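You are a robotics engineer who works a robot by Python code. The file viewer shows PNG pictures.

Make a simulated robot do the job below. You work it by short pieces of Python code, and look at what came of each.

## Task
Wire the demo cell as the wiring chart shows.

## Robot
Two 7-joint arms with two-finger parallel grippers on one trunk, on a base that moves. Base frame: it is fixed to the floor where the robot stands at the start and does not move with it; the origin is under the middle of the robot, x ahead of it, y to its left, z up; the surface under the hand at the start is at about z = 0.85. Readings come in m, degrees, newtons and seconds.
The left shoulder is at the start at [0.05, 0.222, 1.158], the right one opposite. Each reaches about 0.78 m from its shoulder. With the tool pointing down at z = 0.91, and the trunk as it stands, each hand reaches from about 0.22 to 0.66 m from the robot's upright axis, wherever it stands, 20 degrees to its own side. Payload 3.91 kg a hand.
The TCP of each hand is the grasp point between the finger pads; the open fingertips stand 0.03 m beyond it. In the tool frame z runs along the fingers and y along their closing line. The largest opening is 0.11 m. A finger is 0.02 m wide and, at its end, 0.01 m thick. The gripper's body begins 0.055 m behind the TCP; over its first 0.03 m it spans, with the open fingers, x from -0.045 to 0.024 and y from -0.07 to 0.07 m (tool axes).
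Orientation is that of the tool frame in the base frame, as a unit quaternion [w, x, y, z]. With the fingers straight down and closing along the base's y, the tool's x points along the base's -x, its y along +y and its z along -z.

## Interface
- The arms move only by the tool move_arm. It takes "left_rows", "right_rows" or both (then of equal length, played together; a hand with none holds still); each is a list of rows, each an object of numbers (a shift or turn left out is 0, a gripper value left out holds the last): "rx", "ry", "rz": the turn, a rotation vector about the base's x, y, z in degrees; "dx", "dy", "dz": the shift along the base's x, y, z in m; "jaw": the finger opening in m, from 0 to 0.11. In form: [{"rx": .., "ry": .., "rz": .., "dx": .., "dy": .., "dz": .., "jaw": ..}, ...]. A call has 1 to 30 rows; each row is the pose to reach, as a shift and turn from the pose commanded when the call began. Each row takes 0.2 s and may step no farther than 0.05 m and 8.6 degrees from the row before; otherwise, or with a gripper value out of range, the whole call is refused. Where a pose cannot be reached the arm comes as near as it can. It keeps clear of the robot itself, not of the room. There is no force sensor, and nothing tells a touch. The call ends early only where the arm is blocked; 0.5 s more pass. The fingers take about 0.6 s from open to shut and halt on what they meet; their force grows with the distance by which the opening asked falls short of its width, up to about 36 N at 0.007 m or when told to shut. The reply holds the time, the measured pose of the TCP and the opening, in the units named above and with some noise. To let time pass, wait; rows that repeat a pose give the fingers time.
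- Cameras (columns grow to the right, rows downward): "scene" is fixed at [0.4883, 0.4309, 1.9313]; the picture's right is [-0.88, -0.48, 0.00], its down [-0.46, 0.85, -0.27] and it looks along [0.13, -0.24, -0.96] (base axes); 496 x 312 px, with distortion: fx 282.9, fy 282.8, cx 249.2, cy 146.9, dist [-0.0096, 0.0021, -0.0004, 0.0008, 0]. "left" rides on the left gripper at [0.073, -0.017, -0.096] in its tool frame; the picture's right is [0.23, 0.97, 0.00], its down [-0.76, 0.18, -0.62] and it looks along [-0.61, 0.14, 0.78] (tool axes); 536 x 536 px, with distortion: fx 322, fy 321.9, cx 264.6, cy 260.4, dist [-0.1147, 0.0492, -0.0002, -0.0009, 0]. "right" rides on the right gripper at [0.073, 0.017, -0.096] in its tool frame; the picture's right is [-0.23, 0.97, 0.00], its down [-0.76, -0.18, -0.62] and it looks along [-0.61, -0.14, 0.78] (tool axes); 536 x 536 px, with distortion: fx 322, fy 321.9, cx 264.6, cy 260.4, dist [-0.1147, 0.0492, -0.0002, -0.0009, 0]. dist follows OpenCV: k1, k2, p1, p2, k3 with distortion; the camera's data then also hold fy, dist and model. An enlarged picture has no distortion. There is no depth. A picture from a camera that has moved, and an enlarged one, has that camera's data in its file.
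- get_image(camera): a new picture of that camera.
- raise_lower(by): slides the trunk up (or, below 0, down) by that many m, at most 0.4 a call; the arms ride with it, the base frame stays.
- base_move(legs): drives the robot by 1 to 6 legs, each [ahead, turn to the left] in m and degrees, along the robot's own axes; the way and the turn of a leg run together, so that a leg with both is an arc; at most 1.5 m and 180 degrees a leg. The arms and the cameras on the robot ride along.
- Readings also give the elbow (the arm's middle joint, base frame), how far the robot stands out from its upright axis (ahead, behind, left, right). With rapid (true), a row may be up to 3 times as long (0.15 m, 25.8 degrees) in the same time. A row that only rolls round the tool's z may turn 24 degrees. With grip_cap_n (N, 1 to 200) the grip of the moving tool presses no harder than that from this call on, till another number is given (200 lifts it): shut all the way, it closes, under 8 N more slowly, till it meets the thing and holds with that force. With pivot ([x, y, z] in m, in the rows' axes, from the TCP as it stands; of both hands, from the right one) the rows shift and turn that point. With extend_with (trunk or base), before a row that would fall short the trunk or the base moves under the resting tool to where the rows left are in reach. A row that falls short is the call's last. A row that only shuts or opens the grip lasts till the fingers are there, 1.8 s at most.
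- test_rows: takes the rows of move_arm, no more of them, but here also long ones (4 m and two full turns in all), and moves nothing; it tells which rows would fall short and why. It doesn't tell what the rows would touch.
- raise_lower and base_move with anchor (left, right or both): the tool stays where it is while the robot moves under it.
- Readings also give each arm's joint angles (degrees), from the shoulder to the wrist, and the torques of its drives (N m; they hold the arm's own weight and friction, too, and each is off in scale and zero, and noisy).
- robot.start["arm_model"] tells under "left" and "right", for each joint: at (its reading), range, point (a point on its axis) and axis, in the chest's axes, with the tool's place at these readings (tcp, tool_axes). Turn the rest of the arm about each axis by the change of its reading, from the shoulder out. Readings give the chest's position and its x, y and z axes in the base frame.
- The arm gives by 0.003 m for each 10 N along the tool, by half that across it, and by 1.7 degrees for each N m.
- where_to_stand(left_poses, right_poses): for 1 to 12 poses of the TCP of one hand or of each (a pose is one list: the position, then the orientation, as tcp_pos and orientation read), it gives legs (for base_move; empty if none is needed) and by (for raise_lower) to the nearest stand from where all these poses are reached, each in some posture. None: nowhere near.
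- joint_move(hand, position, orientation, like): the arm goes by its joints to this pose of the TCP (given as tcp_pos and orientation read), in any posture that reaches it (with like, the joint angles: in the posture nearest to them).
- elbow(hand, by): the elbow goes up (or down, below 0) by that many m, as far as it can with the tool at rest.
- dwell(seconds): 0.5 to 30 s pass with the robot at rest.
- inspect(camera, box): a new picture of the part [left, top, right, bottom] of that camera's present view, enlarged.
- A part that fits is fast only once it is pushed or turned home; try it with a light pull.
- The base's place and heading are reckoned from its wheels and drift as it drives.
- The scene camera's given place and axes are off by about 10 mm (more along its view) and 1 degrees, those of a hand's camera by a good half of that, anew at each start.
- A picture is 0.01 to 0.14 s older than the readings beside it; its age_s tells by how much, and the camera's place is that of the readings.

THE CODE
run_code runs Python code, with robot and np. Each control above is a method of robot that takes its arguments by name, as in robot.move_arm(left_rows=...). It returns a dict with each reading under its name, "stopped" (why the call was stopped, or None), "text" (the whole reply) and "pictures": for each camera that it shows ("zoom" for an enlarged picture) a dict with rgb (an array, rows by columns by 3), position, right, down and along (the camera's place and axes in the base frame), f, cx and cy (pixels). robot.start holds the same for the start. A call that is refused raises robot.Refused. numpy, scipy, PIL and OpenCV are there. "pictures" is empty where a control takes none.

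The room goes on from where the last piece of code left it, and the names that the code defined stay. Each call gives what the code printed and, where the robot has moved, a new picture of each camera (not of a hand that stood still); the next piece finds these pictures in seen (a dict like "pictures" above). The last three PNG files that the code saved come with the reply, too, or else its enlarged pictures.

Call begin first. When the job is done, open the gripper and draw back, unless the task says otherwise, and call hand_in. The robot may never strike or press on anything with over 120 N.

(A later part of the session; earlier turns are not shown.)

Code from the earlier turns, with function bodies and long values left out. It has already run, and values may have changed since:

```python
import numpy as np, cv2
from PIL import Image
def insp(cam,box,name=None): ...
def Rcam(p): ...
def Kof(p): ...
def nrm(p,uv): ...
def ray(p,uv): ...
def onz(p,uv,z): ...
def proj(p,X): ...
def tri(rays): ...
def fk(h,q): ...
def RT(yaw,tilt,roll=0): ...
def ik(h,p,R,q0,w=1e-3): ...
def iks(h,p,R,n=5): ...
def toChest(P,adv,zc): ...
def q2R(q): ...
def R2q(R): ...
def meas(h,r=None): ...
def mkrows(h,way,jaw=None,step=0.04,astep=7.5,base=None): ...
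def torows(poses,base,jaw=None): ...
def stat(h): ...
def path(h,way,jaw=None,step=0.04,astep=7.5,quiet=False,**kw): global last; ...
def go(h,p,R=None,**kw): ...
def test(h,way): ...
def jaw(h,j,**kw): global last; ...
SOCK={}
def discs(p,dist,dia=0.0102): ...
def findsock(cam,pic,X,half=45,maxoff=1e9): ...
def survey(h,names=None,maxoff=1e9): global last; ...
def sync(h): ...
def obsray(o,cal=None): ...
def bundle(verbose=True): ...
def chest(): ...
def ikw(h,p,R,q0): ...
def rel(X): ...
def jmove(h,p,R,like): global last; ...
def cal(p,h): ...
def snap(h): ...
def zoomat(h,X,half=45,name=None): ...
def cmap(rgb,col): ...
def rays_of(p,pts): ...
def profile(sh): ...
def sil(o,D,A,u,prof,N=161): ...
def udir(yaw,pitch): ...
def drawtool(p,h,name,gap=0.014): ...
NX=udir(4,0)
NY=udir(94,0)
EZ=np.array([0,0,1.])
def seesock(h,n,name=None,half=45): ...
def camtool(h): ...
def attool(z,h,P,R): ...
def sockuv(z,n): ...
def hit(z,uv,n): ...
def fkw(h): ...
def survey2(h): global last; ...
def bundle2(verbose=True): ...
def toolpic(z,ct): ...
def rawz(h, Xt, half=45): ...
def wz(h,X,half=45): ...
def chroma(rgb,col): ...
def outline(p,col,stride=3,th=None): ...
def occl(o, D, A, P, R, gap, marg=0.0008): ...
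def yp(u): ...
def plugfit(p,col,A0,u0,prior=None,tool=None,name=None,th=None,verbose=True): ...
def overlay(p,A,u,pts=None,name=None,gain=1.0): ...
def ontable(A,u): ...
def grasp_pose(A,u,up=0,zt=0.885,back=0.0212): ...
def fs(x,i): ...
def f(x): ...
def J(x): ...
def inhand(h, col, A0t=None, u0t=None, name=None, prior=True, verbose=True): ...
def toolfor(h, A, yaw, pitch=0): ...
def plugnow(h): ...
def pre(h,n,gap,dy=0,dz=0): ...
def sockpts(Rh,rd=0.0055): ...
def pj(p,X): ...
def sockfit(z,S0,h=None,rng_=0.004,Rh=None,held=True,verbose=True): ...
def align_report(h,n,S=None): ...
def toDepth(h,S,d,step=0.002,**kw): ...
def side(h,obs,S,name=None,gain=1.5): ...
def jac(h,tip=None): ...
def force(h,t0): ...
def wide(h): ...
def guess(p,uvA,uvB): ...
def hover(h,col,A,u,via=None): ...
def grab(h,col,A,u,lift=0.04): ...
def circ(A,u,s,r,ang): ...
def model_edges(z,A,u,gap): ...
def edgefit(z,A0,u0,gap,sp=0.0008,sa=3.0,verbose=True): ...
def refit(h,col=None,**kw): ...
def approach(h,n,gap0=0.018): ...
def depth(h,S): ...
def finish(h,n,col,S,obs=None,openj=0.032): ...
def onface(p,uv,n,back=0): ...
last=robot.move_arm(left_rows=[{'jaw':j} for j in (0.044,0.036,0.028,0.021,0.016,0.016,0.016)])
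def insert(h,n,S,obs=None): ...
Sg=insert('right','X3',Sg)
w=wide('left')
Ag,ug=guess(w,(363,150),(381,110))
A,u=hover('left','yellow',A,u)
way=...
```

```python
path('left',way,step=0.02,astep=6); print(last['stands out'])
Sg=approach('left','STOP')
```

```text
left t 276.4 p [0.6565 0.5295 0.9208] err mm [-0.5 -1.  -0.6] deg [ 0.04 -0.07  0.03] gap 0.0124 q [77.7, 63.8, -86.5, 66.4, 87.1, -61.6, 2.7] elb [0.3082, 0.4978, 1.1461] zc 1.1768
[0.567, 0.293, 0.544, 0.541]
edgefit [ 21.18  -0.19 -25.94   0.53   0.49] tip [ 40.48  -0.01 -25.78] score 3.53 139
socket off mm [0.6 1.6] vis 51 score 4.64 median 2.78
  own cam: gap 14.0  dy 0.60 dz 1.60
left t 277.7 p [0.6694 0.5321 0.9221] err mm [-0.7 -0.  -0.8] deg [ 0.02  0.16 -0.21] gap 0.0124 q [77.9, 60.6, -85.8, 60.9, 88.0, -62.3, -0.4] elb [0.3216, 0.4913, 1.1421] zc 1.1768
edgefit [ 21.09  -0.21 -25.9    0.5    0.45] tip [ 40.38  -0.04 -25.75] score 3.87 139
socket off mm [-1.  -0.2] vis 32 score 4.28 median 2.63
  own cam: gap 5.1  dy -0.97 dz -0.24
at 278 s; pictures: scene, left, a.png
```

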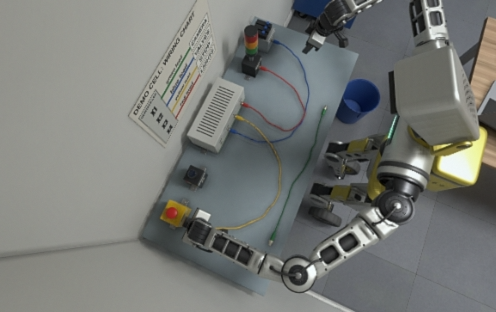

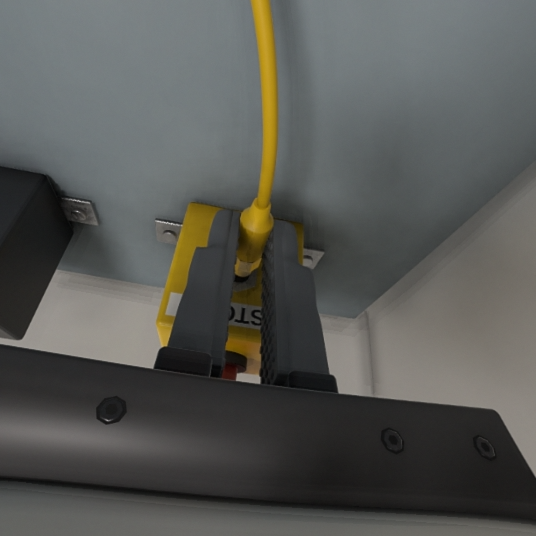

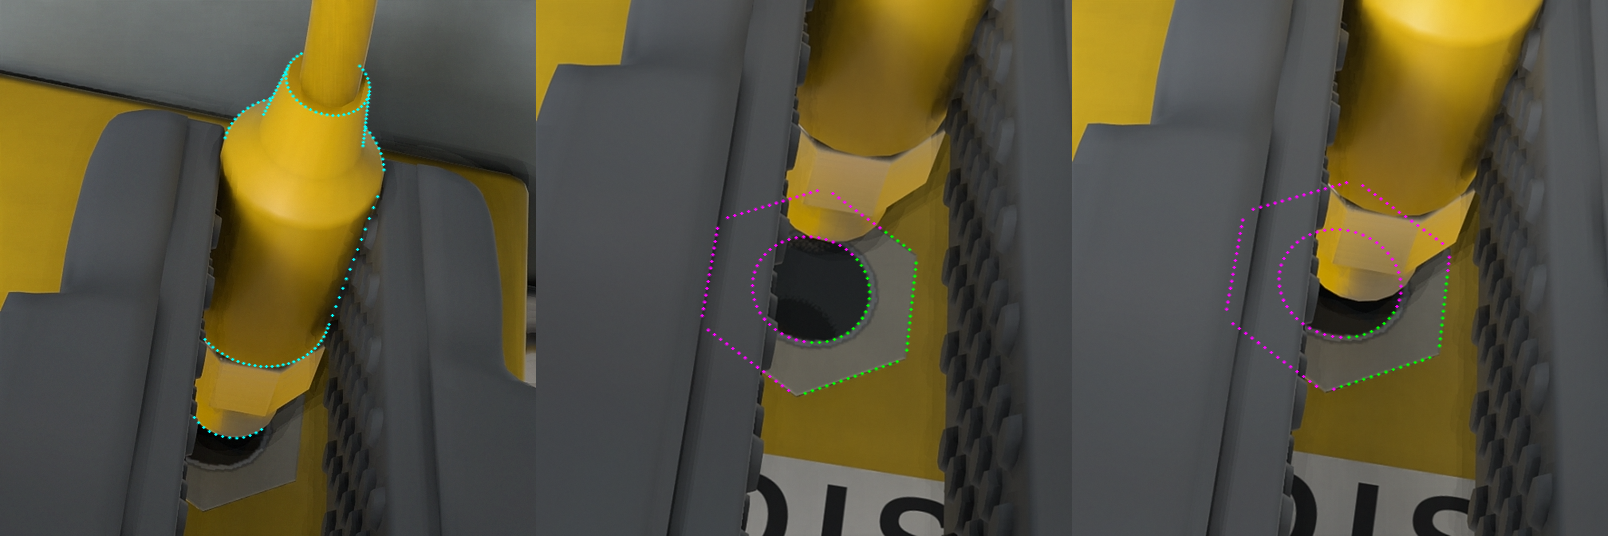

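```python
Sg=insert('left','STOP',Sg+0.0003*NY)
insp('scene',[145,180,235,260],'b.png')
```

```text
socket off mm [-0.15  0.  ] vis 29 score 4.72 median 2.84
  own cam: gap 3.0  dy -0.15 dz 0.00
cmd 2.0  measured depth 1.4 F [ 0.5 -0.1 -0.4]
cmd 5.0  measured depth 2.3 F [ 3.4 -0.  -0.7]
cmd 8.0  measured depth 4.9 F [ 6.3  0.5 -0.6]
cmd 11.0  measured depth 5.1 F [10.5  0.8 -1.8]
cmd 14.0  measured depth 8.8 F [10.2  1.2 -1.6]
cmd 17.0  measured depth 9.6 F [14.4  1.9 -1.8]
cmd 19.5  measured depth 9.6 F [18.7  2.5 -2.6]
cmd 21.5  measured depth 9.7 F [24.   3.5 -5.1]
at 283 s; pictures: scene, left, a.png, b.png
```

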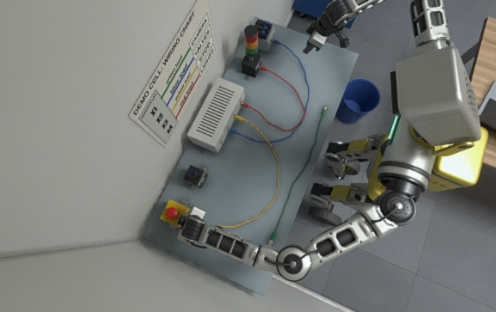

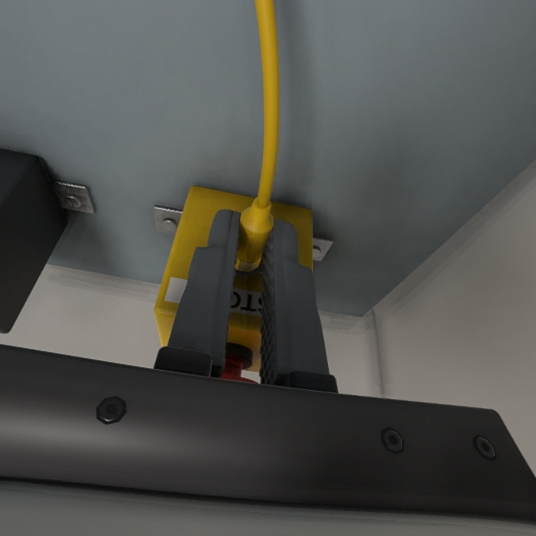

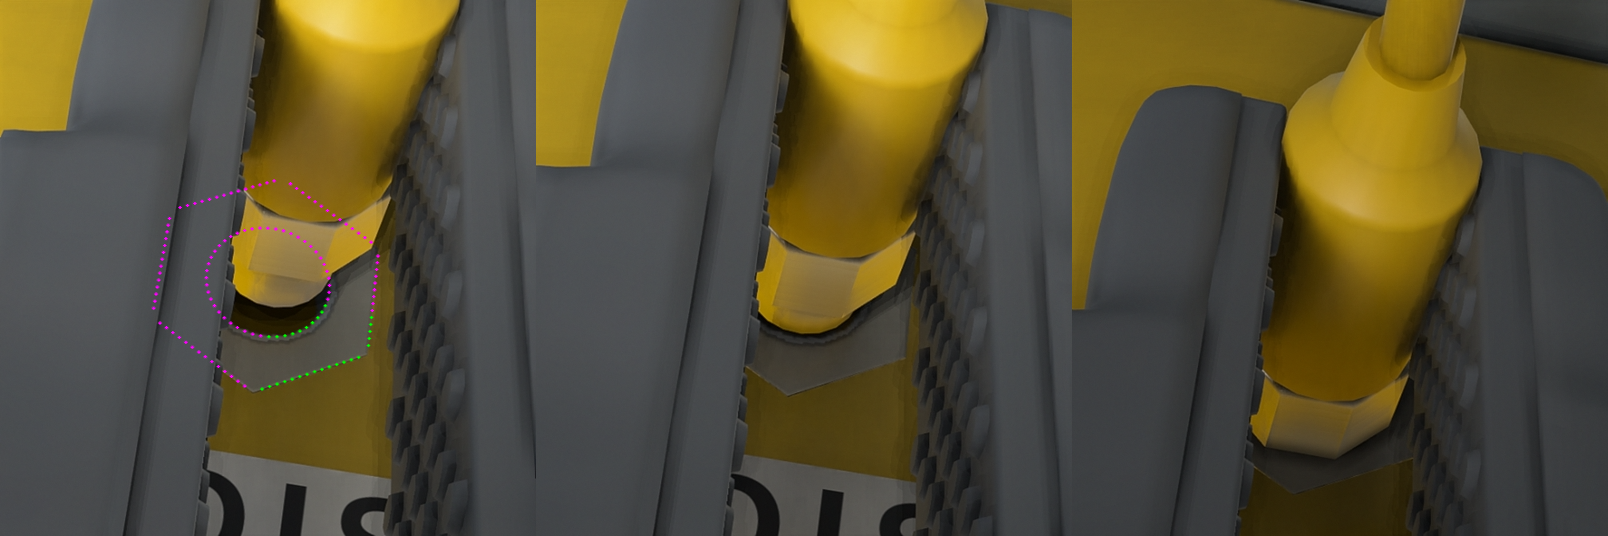

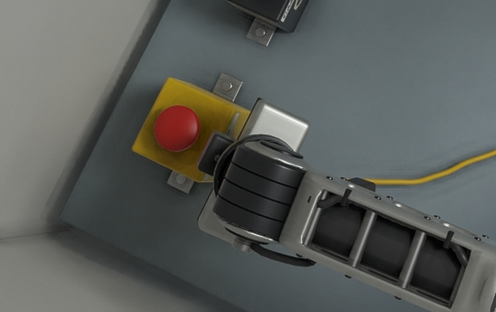

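```python
finish('left','STOP','yellow',Sg)
go('left',(0.58,0.47,1.0),RT(15,20))
test('left',[((0.47,0.44,0.98),RT(70,20)),grasp_pose(Ag,ug,0.075),grasp_pose(Ag,ug,0.0)])
```

```text
pull F [-2.9 -2.5  0.6] depth 10.7
push F [16.9  1.9 -2.7] depth 9.8
rest F [ 4.  -0.8 -1.1]
left t 286.8 p [0.6857 0.5318 0.9227] err mm [-0.6 -0.7  0.1] deg [-0.02  0.19 -0.02] gap 0.0323 q [77.7, 56.6, -84.1, 55.0, 87.8, -63.3, -2.5] elb [0.343, 0.4802, 1.1404] zc 1.1773
left t 287.9 p [0.6584 0.5301 0.9705] err mm [-1.3 -0.6  0.8] deg [-0.02  0.19 -0.02] gap 0.0323 q [82.3, 64.4, -84.1, 67.3, 86.5, -68.4, 2.5] elb [0.3096, 0.499, 1.1617] zc 1.1797
left t 289.0 p [0.5785 0.4695 0.9994] err mm [-1.5 -0.5 -0.6] deg [ 0.07 -0.32  0.06] gap 0.0323 q [83.3, 79.3, -82.9, 101.7, 77.4, -73.9, 34.9] elb [0.2339, 0.5234, 1.1729] zc 1.1797
every row is in reach
at 289 s; pictures: scene, left, a.png
```

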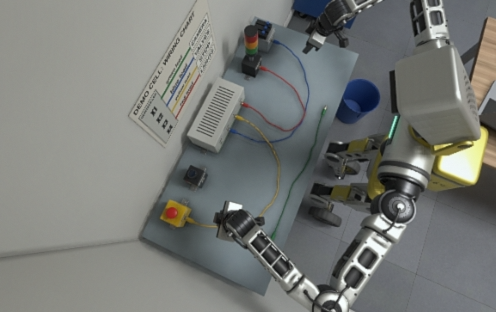

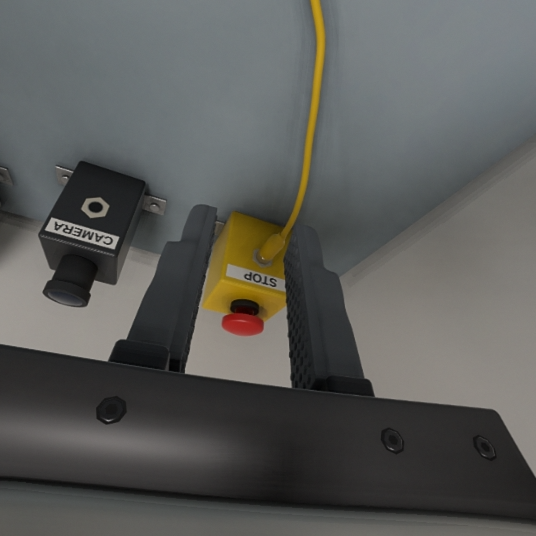

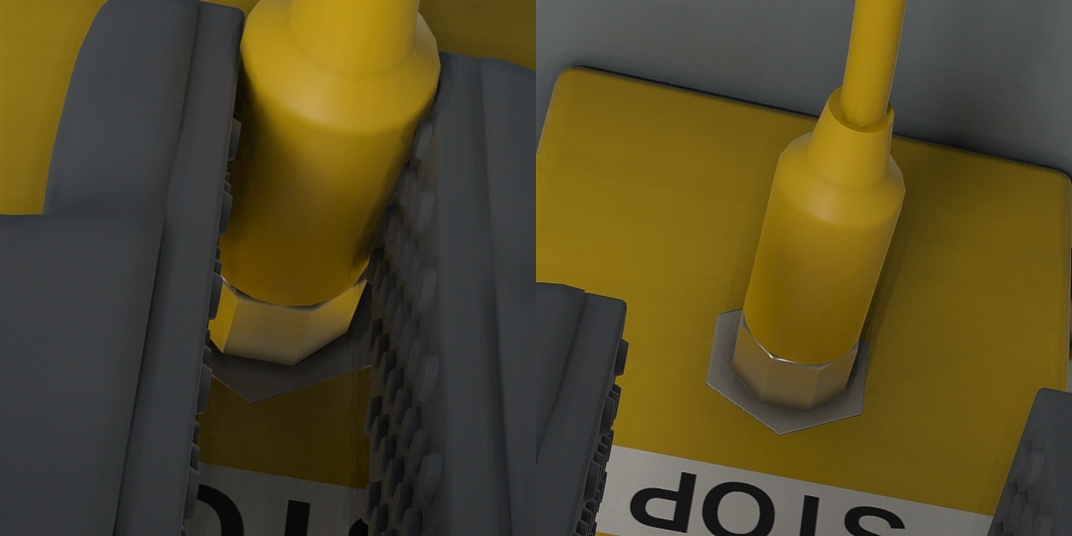

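```python
A,u=hover('left','green',Ag,ug,via=[((0.47,0.44,0.98),RT(70,20))]); print(last['stands out'])
```

```text
left t 292.3 p [0.4012 0.4343 0.9146] err mm [0.2 0.7 0.1] deg [-0.03 -0.06 -0.26] gap 0.0403 q [68.2, 90.3, -88.7, 131.5, 61.7, -88.7, 135.0] elb [0.1775, 0.5293, 1.1725] zc 1.1797
fit green [400.41 455.51 858.61  94.31  -0.11] n 123 of 192 rms mm 0.031
fit green [400.41 455.43 858.7   94.31  -0.09] n 144 of 201 rms mm 0.03
[0.465, 0.293, 0.582, 0.541]
at 292 s; pictures: scene, left, a.png
```

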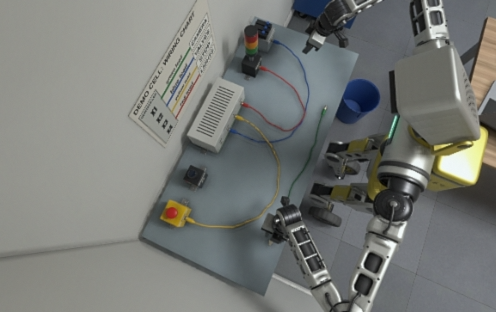

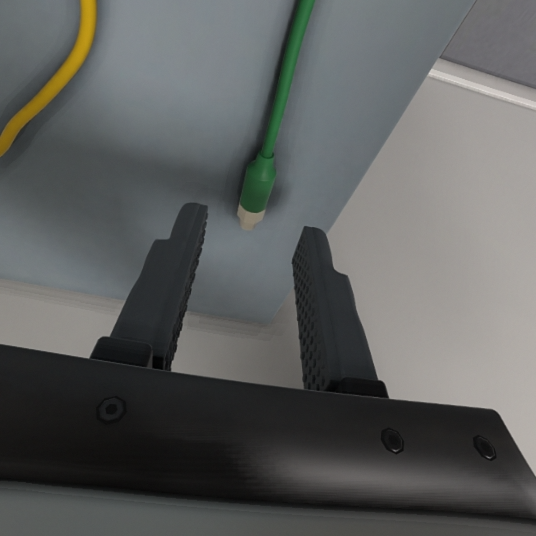

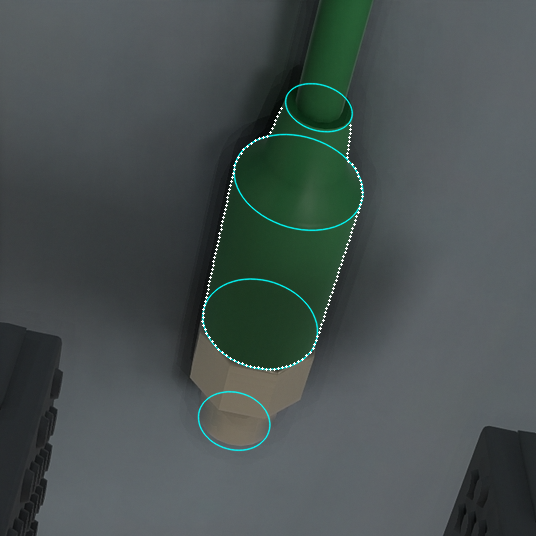

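```python
grab('left','green',A,u)
way=[toolfor('left',(0.44,0.42,0.96),80),toolfor('left',(0.52,0.36,1.02),50),toolfor('left',(0.62,0.35,0.99),20),toolfor('left',(0.668,0.377,0.92),4),pre('left','CAMERA',0.018)]
test('left',way)
```

```text
left t 293.9 p [0.4008 0.4332 0.883 ] err mm [-1.2 -1.1 -1.5] deg [-0.19 -0.15 -0.22] gap 0.0343 q [64.6, 88.0, -91.2, 128.9, 57.7, -84.6, 137.5] elb [0.1877, 0.5255, 1.1665] zc 1.1797
fit green [ 22.07  -0.31 -26.41  -0.16   0.14] n 158 of 210 rms mm 0.103
left t 294.5 p [0.4007 0.4333 0.8827] err mm [-1.3 -1.  -1.8] deg [-0.19 -0.15 -0.22] gap 0.0123 q [64.6, 88.0, -91.2, 128.9, 57.6, -84.5, 137.5] elb [0.1877, 0.5255, 1.1665] zc 1.1797
left t 295.6 p [0.4021 0.4342 0.9224] err mm [ 0.1 -0.1 -2.1] deg [ 0.05 -0.09 -0.05] gap 0.0123 q [68.1, 90.7, -86.4, 132.0, 63.2, -90.2, 134.6] elb [0.1784, 0.5292, 1.1733] zc 1.1797
edgefit [ 22.17  -0.16 -25.98   0.29   0.49] tip [ 41.47  -0.06 -25.81] score 3.71 139
every row is in reach
at 296 s; pictures: scene, left, a.png
```

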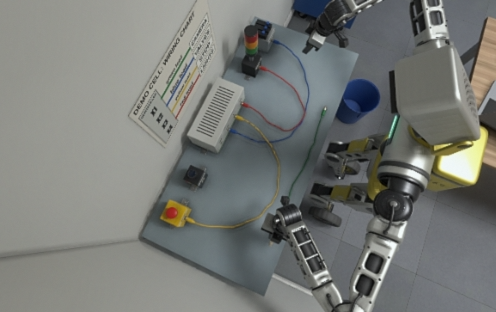

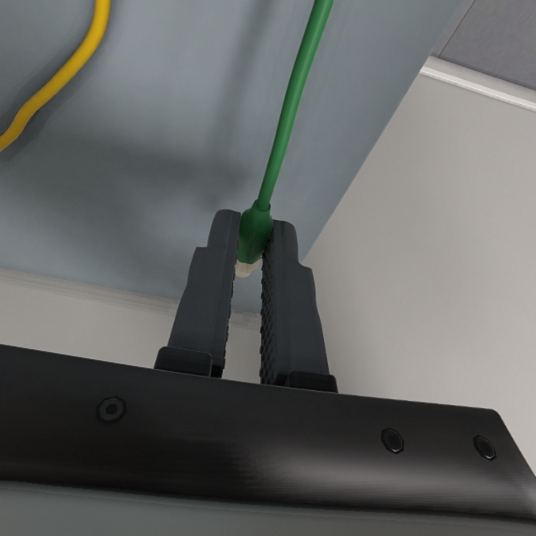

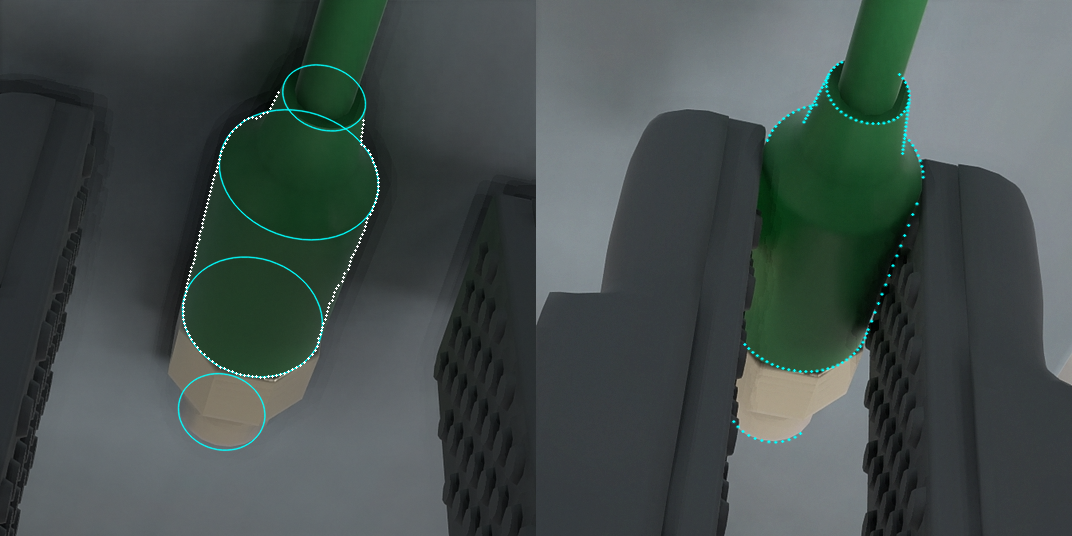

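```python
path('left',way,step=0.02,astep=6)
Sg=approach('left','CAMERA')
```

```text
left t 300.8 p [0.6649 0.3806 0.9224] err mm [-1.6  0.3  0.4] deg [-0.02  0.04 -0.23] gap 0.0123 q [71.2, 57.1, -78.6, 86.9, 70.1, -68.0, 31.2] elb [0.3328, 0.4803, 1.1301] zc 1.1838
edgefit [ 21.91  -0.23 -25.83   0.37   0.43] tip [ 41.21  -0.11 -25.68] score 2.92 138
socket off mm [0.05 0.9 ] vis 45 score 7.55 median 4.17
  own cam: gap 14.0  dy 0.05 dz 0.90
left t 302.3 p [0.6792 0.3802 0.9222] err mm [-0.4 -1.2 -0.5] deg [-0.04 -0.02 -0.04] gap 0.0123 q [71.6, 54.6, -78.3, 82.9, 70.5, -68.1, 29.4] elb [0.3435, 0.474, 1.1264] zc 1.1838
edgefit [ 21.79  -0.28 -25.76   0.27   0.36] tip [ 41.09  -0.19 -25.64] score 3.24 140
socket off mm [0.3 0.4] vis 36 score 7.24 median 4.18
  own cam: gap 5.1  dy 0.38 dz 0.36
at 302 s; pictures: scene, left, a.png
```

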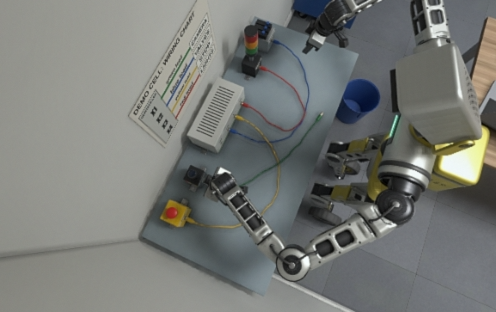

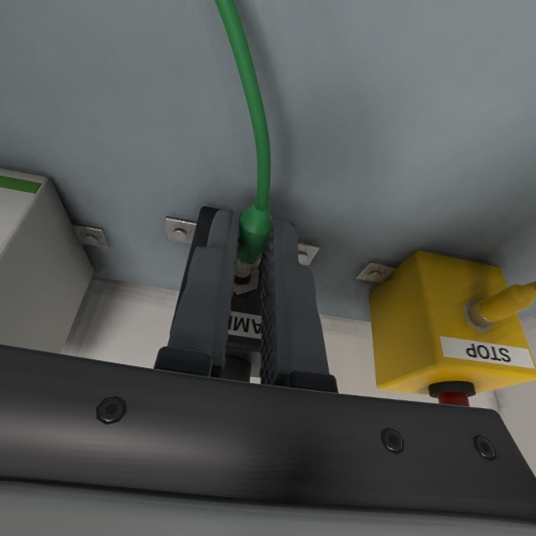

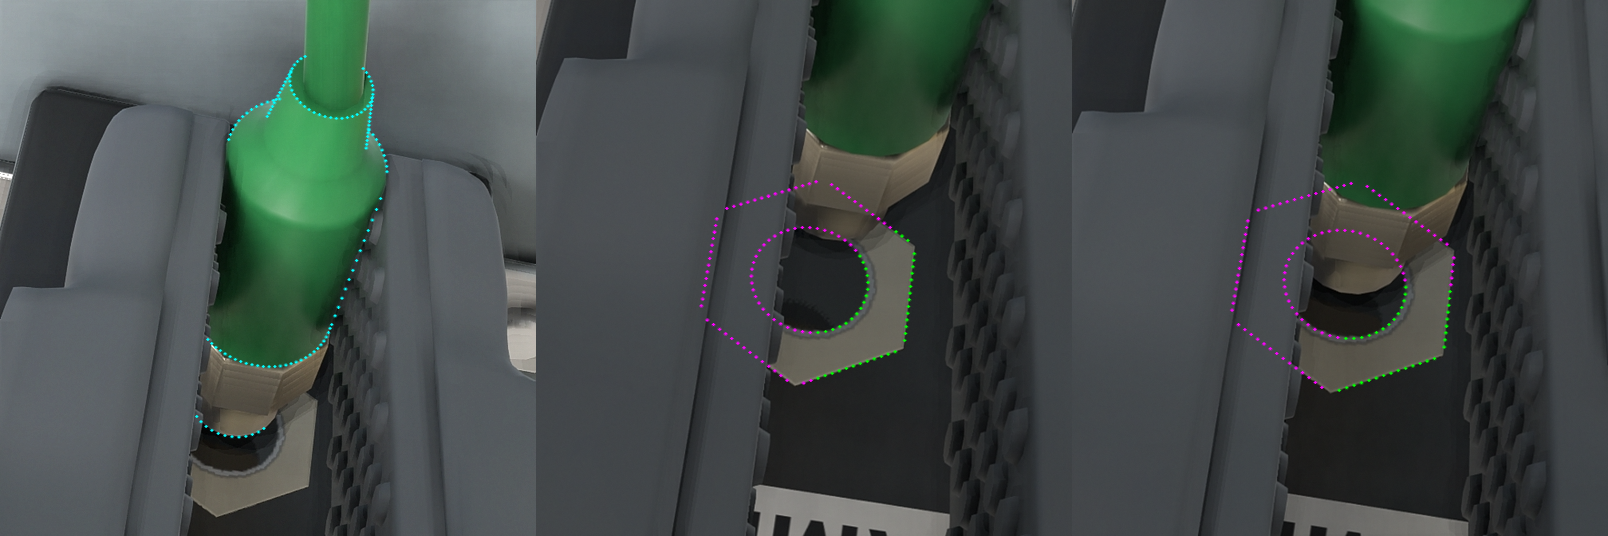

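```python
Sg=insert('left','CAMERA',Sg)
```

```text
socket off mm [ 0.1 -0.6] vis 28 score 7.17 median 4.18
  own cam: gap 3.0  dy 0.10 dz -0.60
cmd 2.0  measured depth 1.3 F [ 1.9 -0.9 -0.5]
cmd 5.0  measured depth 2.8 F [ 3.7 -0.3 -0.7]
cmd 8.0  measured depth 5.2 F [ 7.2  0.1 -1.3]
cmd 11.0  measured depth 6.1 F [10.   0.2 -1.4]
cmd 14.0  measured depth 9.2 F [11.  -0.7 -1.6]
cmd 17.0  measured depth 11.5 F [12.1 -0.5 -1.8]
cmd 19.5  measured depth 11.5 F [17.7  0.7 -2.6]
cmd 21.5  measured depth 11.5 F [23.2 -0.1 -3.7]
at 309 s; pictures: scene, left, a.png
```

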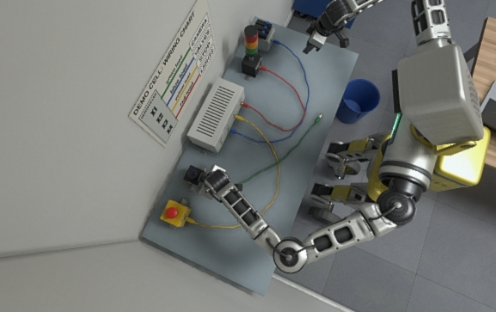

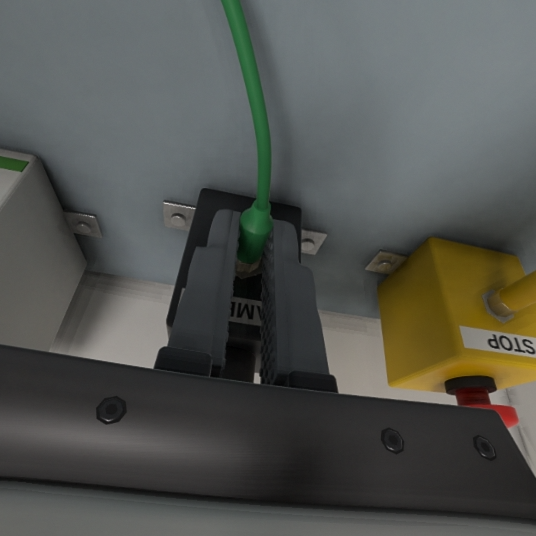

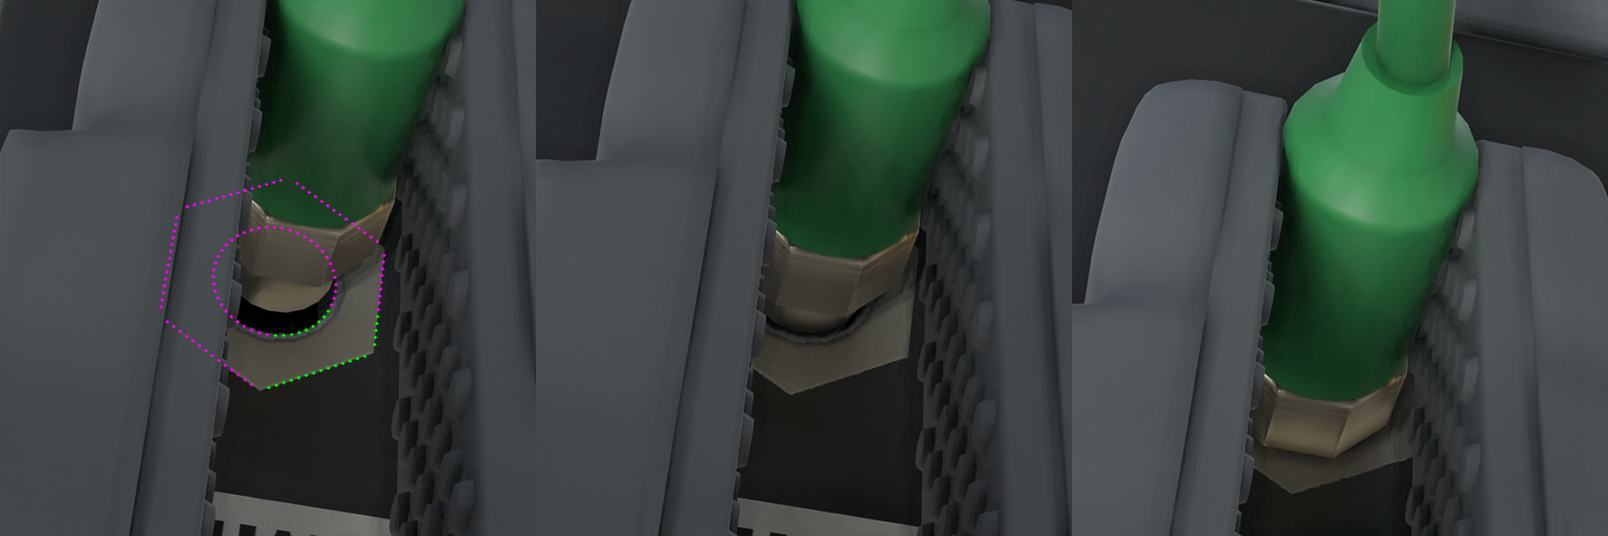

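```python
finish('left','CAMERA','green',Sg)
way=[((0.60,0.28,1.02),RT(-15,20)),((0.52,0.10,1.0),RT(-70,18)),((0.47,0.02,0.99),RT(-92,15))]
test('left',way)
path('left',way,jaw=0.06)
```

```text
pull F [-5.4 -1.8  2.5] depth 10.6
push F [17.1  0.5 -2.6] depth 11.3
rest F [ 0.8 -0.4  0.3]
left t 312.5 p [0.696  0.3833 0.9217] err mm [ 0.1  0.4 -1. ] deg [ 0.07  0.06 -0.12] gap 0.0323 q [71.6, 51.6, -77.1, 77.8, 70.5, -68.3, 26.9] elb [0.3564, 0.4631, 1.1242] zc 1.1834
left t 313.7 p [0.6677 0.3802 0.9697] err mm [-1.4 -0.9 -0.1] deg [ 0.18  0.06 -0.1 ] gap 0.0323 q [74.5, 57.5, -74.8, 88.3, 71.9, -74.7, 30.3] elb [0.3362, 0.4845, 1.1429] zc 1.1834
every row is in reach
left t 317.3 p [0.4687 0.0187 0.9893] err mm [-1.3 -1.3 -0.7] deg [-0.19  0.15  0.02] gap 0.0601 q [78.9, 24.3, -81.7, 118.9, 83.7, -83.0, -2.6] elb [0.4496, 0.3545, 1.1356] zc 1.1857
at 317 s; pictures: scene, left, a.png
```

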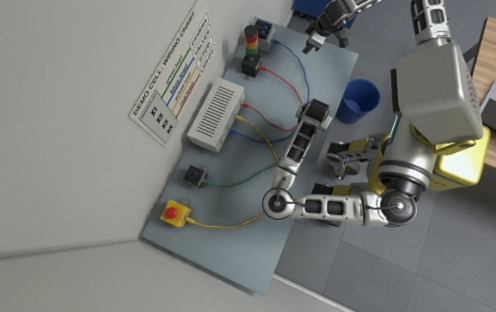

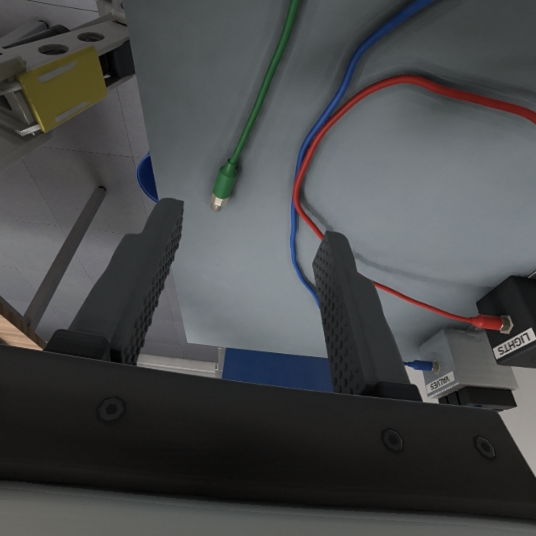

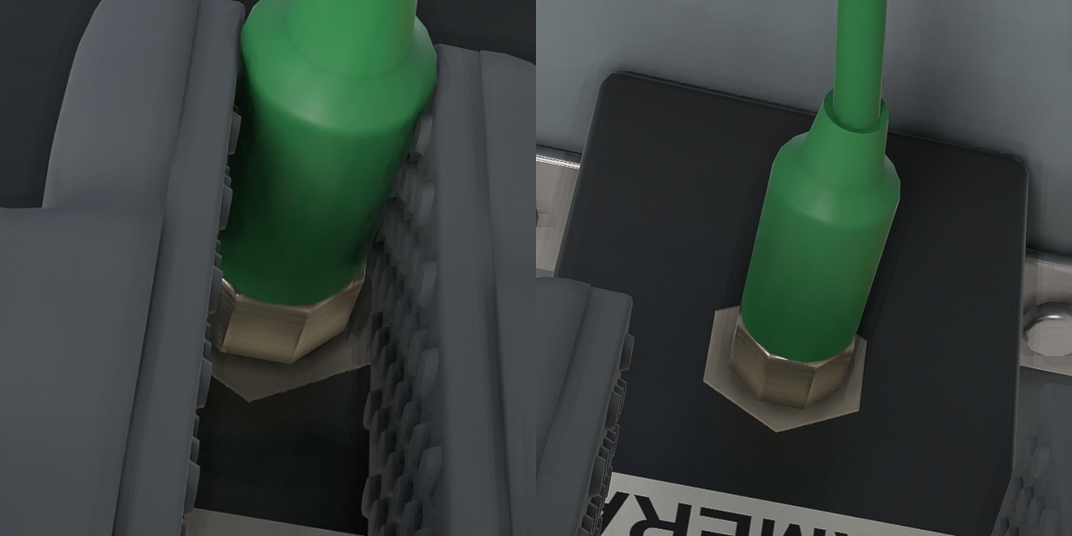

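```python
w=wide('left')
A,u=guess(w,(221,194),(233,163))
A,u=hover('left','green',A,u)
```

```text
guess [ 0.4463 -0.0627  0.859 ] (np.float64(-100.72166978294655), np.float64(0.0)) 0.03311677055100928
left t 318.7 p [ 0.4503 -0.0428  0.9146] err mm [ 0.1 -0.9  0.1] deg [ 0.04  0.05 -0.17] gap 0.0404 q [70.9, 15.5, -89.6, 111.8, 74.3, -72.6, -9.4] elb [0.4529, 0.3109, 1.0881] zc 1.1828
fit green [444.9  -62.37 857.66 -99.15   0.01] n 124 of 188 rms mm 0.039
fit green [444.92 -62.33 857.74 -99.15   0.16] n 146 of 200 rms mm 0.032
at 319 s; pictures: scene, left, a.png
```

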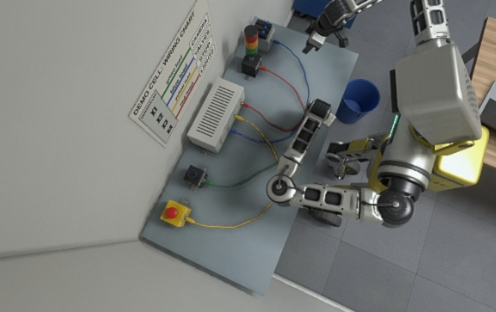

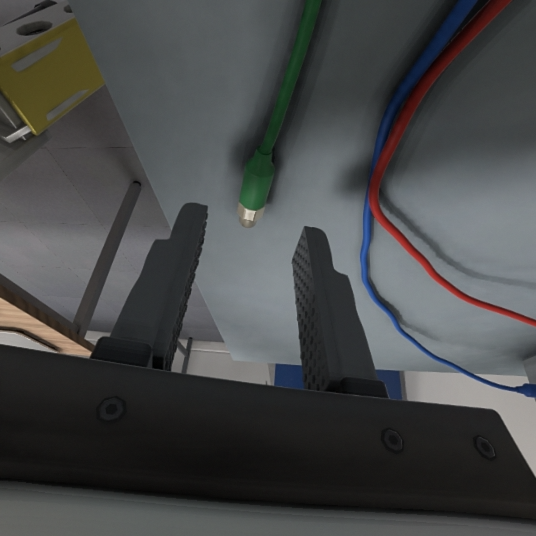

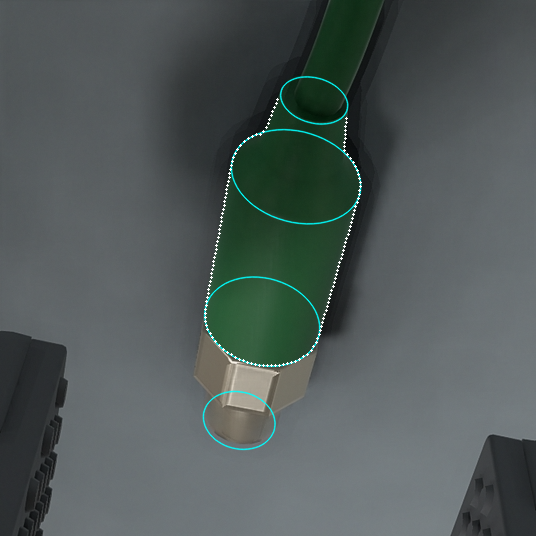

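```python
grab('left','green',A,u,lift=0.03)
way=[toolfor('left',(0.49,0.0,0.95),-78),toolfor('left',(0.595,0.11,0.975),-35),toolfor('left',(0.68,0.22,0.94),4)]
test('left',way+[pre('left','X1',0.018),pre('left','X1',-0.02)])
```

```text
left t 320.3 p [ 0.448  -0.0423  0.8839] err mm [-0.3 -0.9 -0.6] deg [0.   0.14 0.15] gap 0.0342 q [67.6, 15.7, -92.2, 110.4, 69.7, -70.1, -8.3] elb [0.4485, 0.3096, 1.0716] zc 1.1828
fit green [ 21.66  -0.11 -26.36  -0.43   0.43] n 159 of 217 rms mm 0.083
left t 320.9 p [ 0.448  -0.0422  0.8838] err mm [-0.3 -0.8 -0.7] deg [0.   0.14 0.15] gap 0.0123 q [67.6, 15.7, -92.3, 110.4, 69.7, -70.1, -8.3] elb [0.4485, 0.3096, 1.0716] zc 1.1828
left t 321.7 p [ 0.4479 -0.0424  0.9132] err mm [-0.4 -1.  -1.3] deg [0.   0.14 0.15] gap 0.0123 q [70.4, 15.7, -89.4, 112.7, 73.1, -73.0, -6.8] elb [0.4557, 0.3109, 1.0855] zc 1.1828
edgefit [ 21.34  -0.28 -26.1    0.     0.45] tip [ 40.64  -0.28 -25.95] score 3.48 140
every row is in reach
at 322 s; pictures: scene, left, a.png
```

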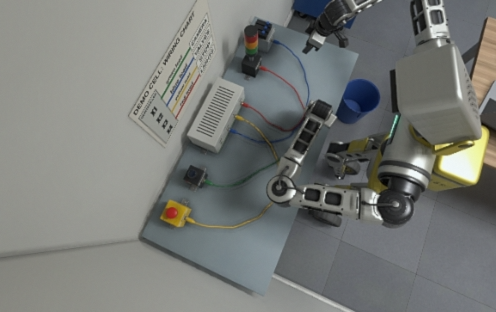

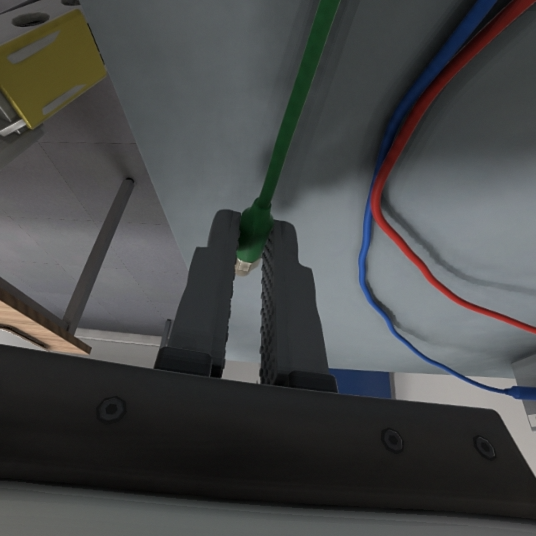

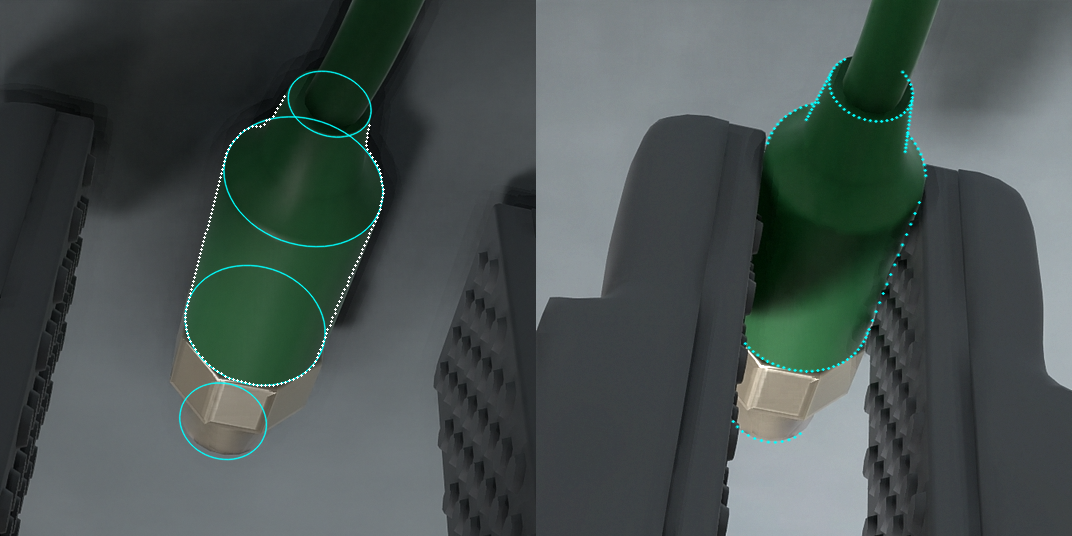

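```python
path('left',way,step=0.02,astep=6)
insp('scene',[170,60,340,260],'a.png')
```

```text
left t 326.1 p [0.6574 0.218  0.9652] err mm [-1.5 -0.8 -1.1] deg [-0.07 -0.15 -0.17] gap 0.0123 q [76.7, 41.3, -78.6, 98.0, 64.3, -82.5, 55.8] elb [0.4002, 0.426, 1.1273] zc 1.1807
at 326 s; pictures: scene, left, a.png
```

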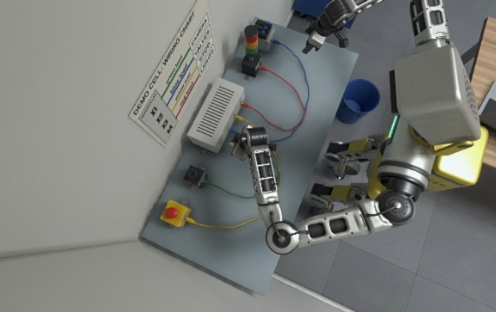

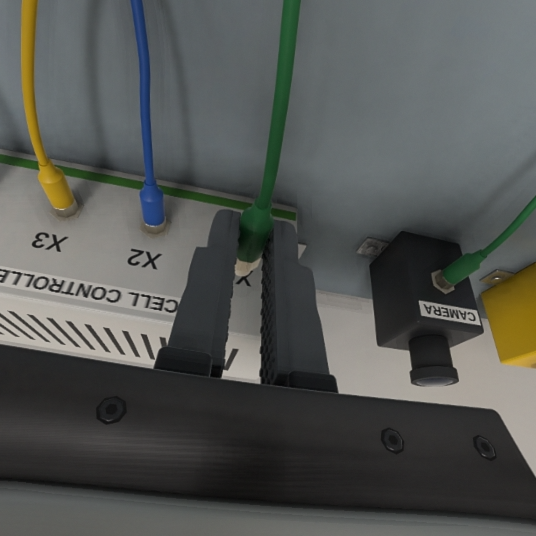

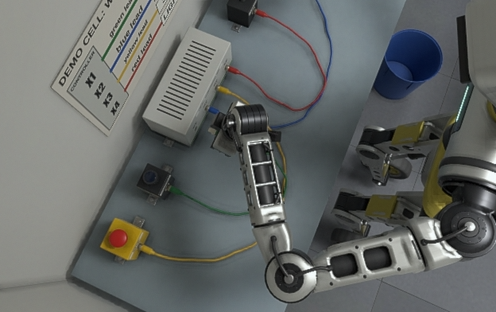

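```python
path('left',[toolfor('left',(0.692,0.221,0.91),4),pre('left','X1',0.018)],step=0.012)
Sg=approach('left','X1')
```

```text
left t 327.6 p [0.679  0.221  0.9217] err mm [ 0.3  0.1 -0.7] deg [-0.13 -0.04  0.16] gap 0.0123 q [72.7, 38.1, -80.1, 90.4, 60.9, -77.0, 53.3] elb [0.404, 0.4141, 1.1086] zc 1.1807
edgefit [ 21.04  -0.51 -25.9   -0.55   0.35] tip [ 40.34  -0.7  -25.78] score 3.18 141
socket off mm [0.8 0.5] vis 46 score 5.3 median 3.16
  own cam: gap 14.0  dy 0.80 dz 0.50
left t 328.9 p [0.6915 0.2223 0.9229] err mm [-0.4 -0.3  0.3] deg [-0.11  0.06  0.08] gap 0.0123 q [73.0, 36.5, -79.7, 86.6, 61.2, -76.6, 51.6] elb [0.4107, 0.4131, 1.1118] zc 1.1807
edgefit [ 20.95  -0.44 -25.85  -0.36   0.27] tip [ 40.25  -0.56 -25.76] score 3.43 141
socket off mm [-1.  -0.6] vis 27 score 5.26 median 3.39
  own cam: gap 5.1  dy -1.13 dz -0.62
at 329 s; pictures: scene, left, a.png
```

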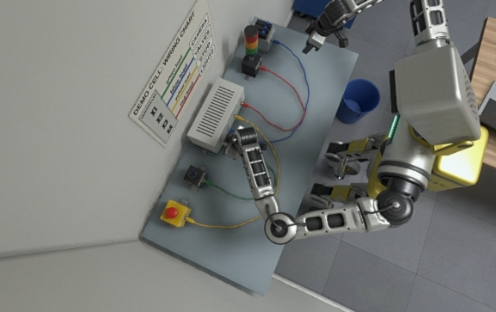

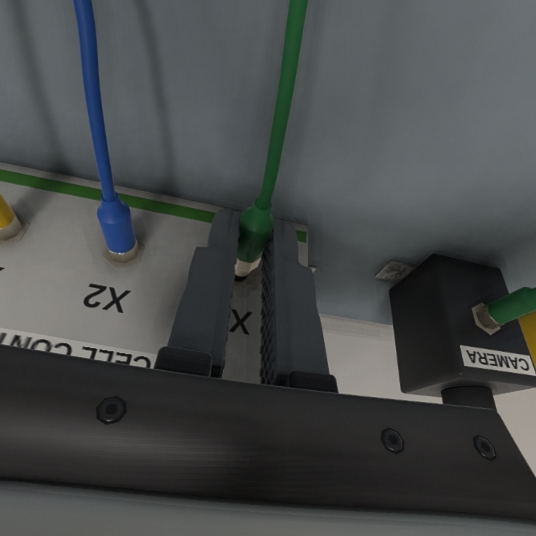

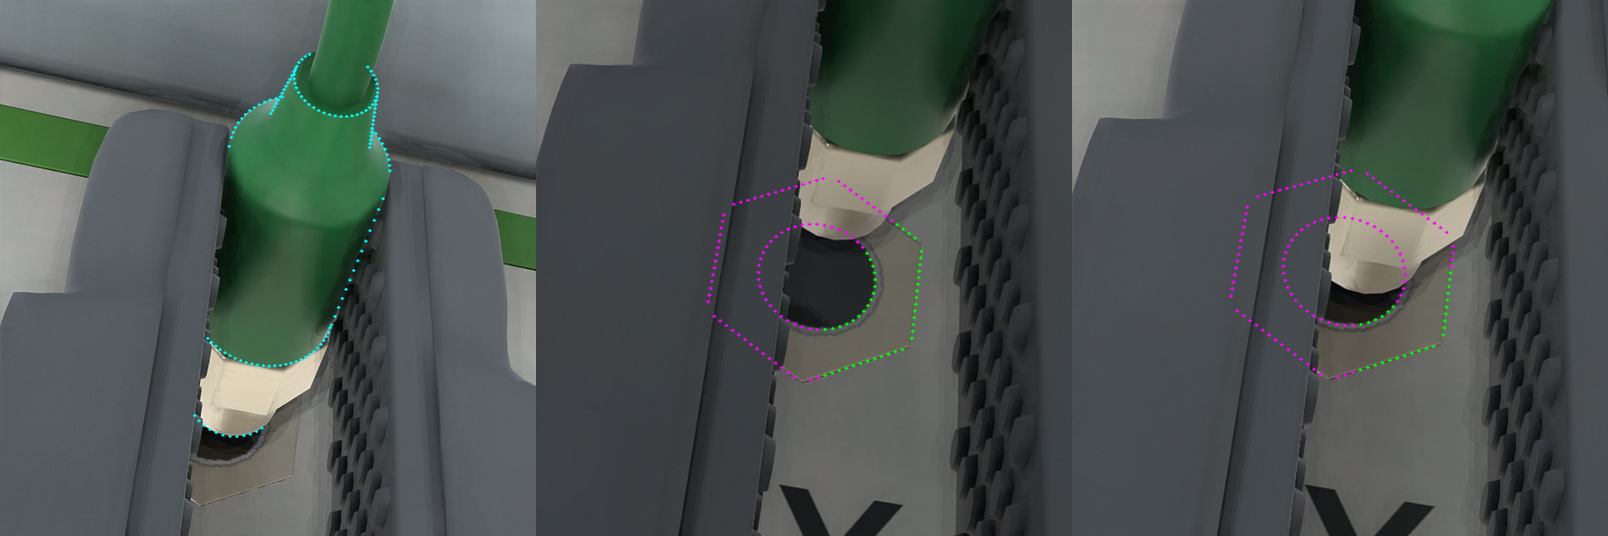

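```python
Sg=insert('left','X1',Sg+0.0004*NY+0.0002*EZ)
```

```text
socket off mm [0.4 0.5] vis 30 score 5.14 median 3.31
  own cam: gap 3.0  dy 0.40 dz 0.50
cmd 2.0  measured depth 0.8 F [0.6 0.2 0.4]
cmd 5.0  measured depth 2.9 F [ 2.8 -0.7 -0.4]
cmd 8.0  measured depth 5.8 F [ 5.6 -0.1 -0.6]
cmd 11.0  measured depth 5.7 F [ 9.5 -0.8 -1.2]
cmd 14.0  measured depth 10.0 F [10.5 -2.3 -3.3]
cmd 17.0  measured depth 11.4 F [12.6 -2.2 -1.9]
cmd 19.5  measured depth 11.4 F [16.9 -1.7 -2.6]
cmd 21.5  measured depth 11.5 F [21.6 -1.9 -2.9]
at 334 s; pictures: scene, left, a.png
```

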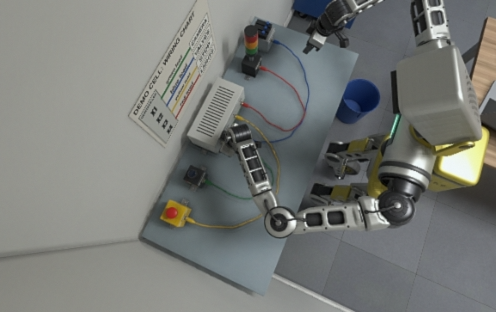

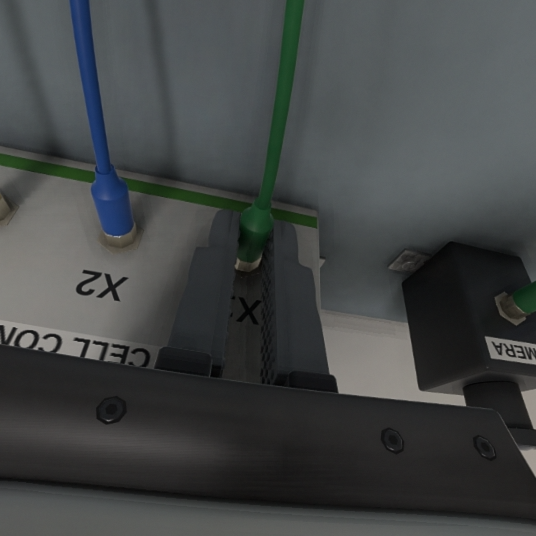

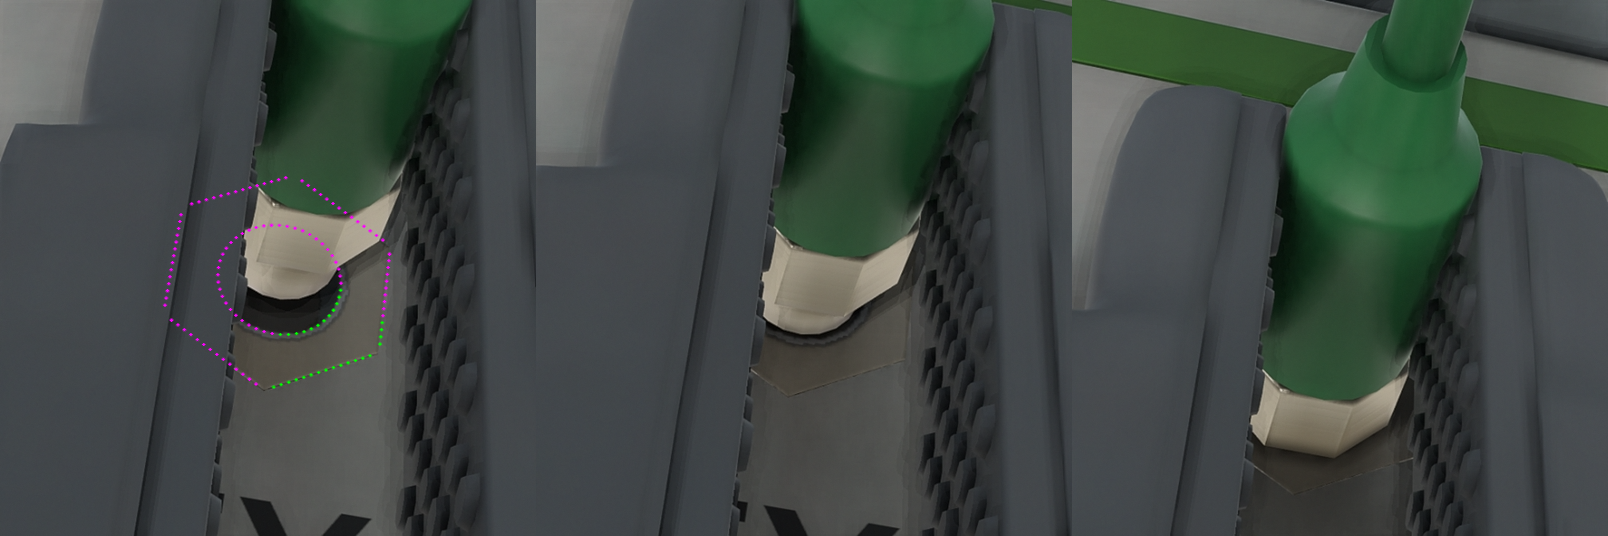

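```python
finish('left','X1','green',Sg)
path('left',[((0.65,0.22,1.04),RT(-20,15)),((0.70,0.20,1.04),RT(-80,5))],jaw=0.11)
ims=[np.clip(wz('left',SOCK[n]-0.012*NX,45)['rgb']*1.4,0,255).astype(np.uint8) for n in ('X1','X2','X3','X4')]
Image.fromarray(np.vstack([np.hstack(ims[:2]),np.hstack(ims[2:])])).save('b.png')
```

```text
pull F [-5.1 -0.1  0.8] depth 10.9
push F [16.5 -1.3 -2.6] depth 11.2
rest F [ 1.8 -0.3 -0.3]
left t 338.0 p [0.708  0.2235 0.9208] err mm [-0.1  0.1 -1.6] deg [ 0.08  0.03 -0.16] gap 0.0322 q [73.3, 34.1, -79.8, 81.5, 61.6, -75.3, 48.7] elb [0.4174, 0.3961, 1.1106] zc 1.1823
left t 339.3 p [0.6825 0.2199 0.9696] err mm [ 1.2 -1.5  0.1] deg [ 0.06  0.03 -0.04] gap 0.0322 q [76.4, 38.2, -77.3, 91.5, 63.9, -82.3, 52.4] elb [0.4077, 0.4168, 1.1283] zc 1.1822
left t 342.4 p [0.6991 0.1991 1.0407] err mm [-0.9 -0.9  0.7] deg [ 0.01  0.35 -0.27] gap 0.1098 q [87.0, 24.8, -75.0, 63.8, 85.1, -97.8, -45.8] elb [0.4506, 0.3568, 1.1765] zc 1.1853
at 342 s; pictures: scene, left, a.png, b.png
```

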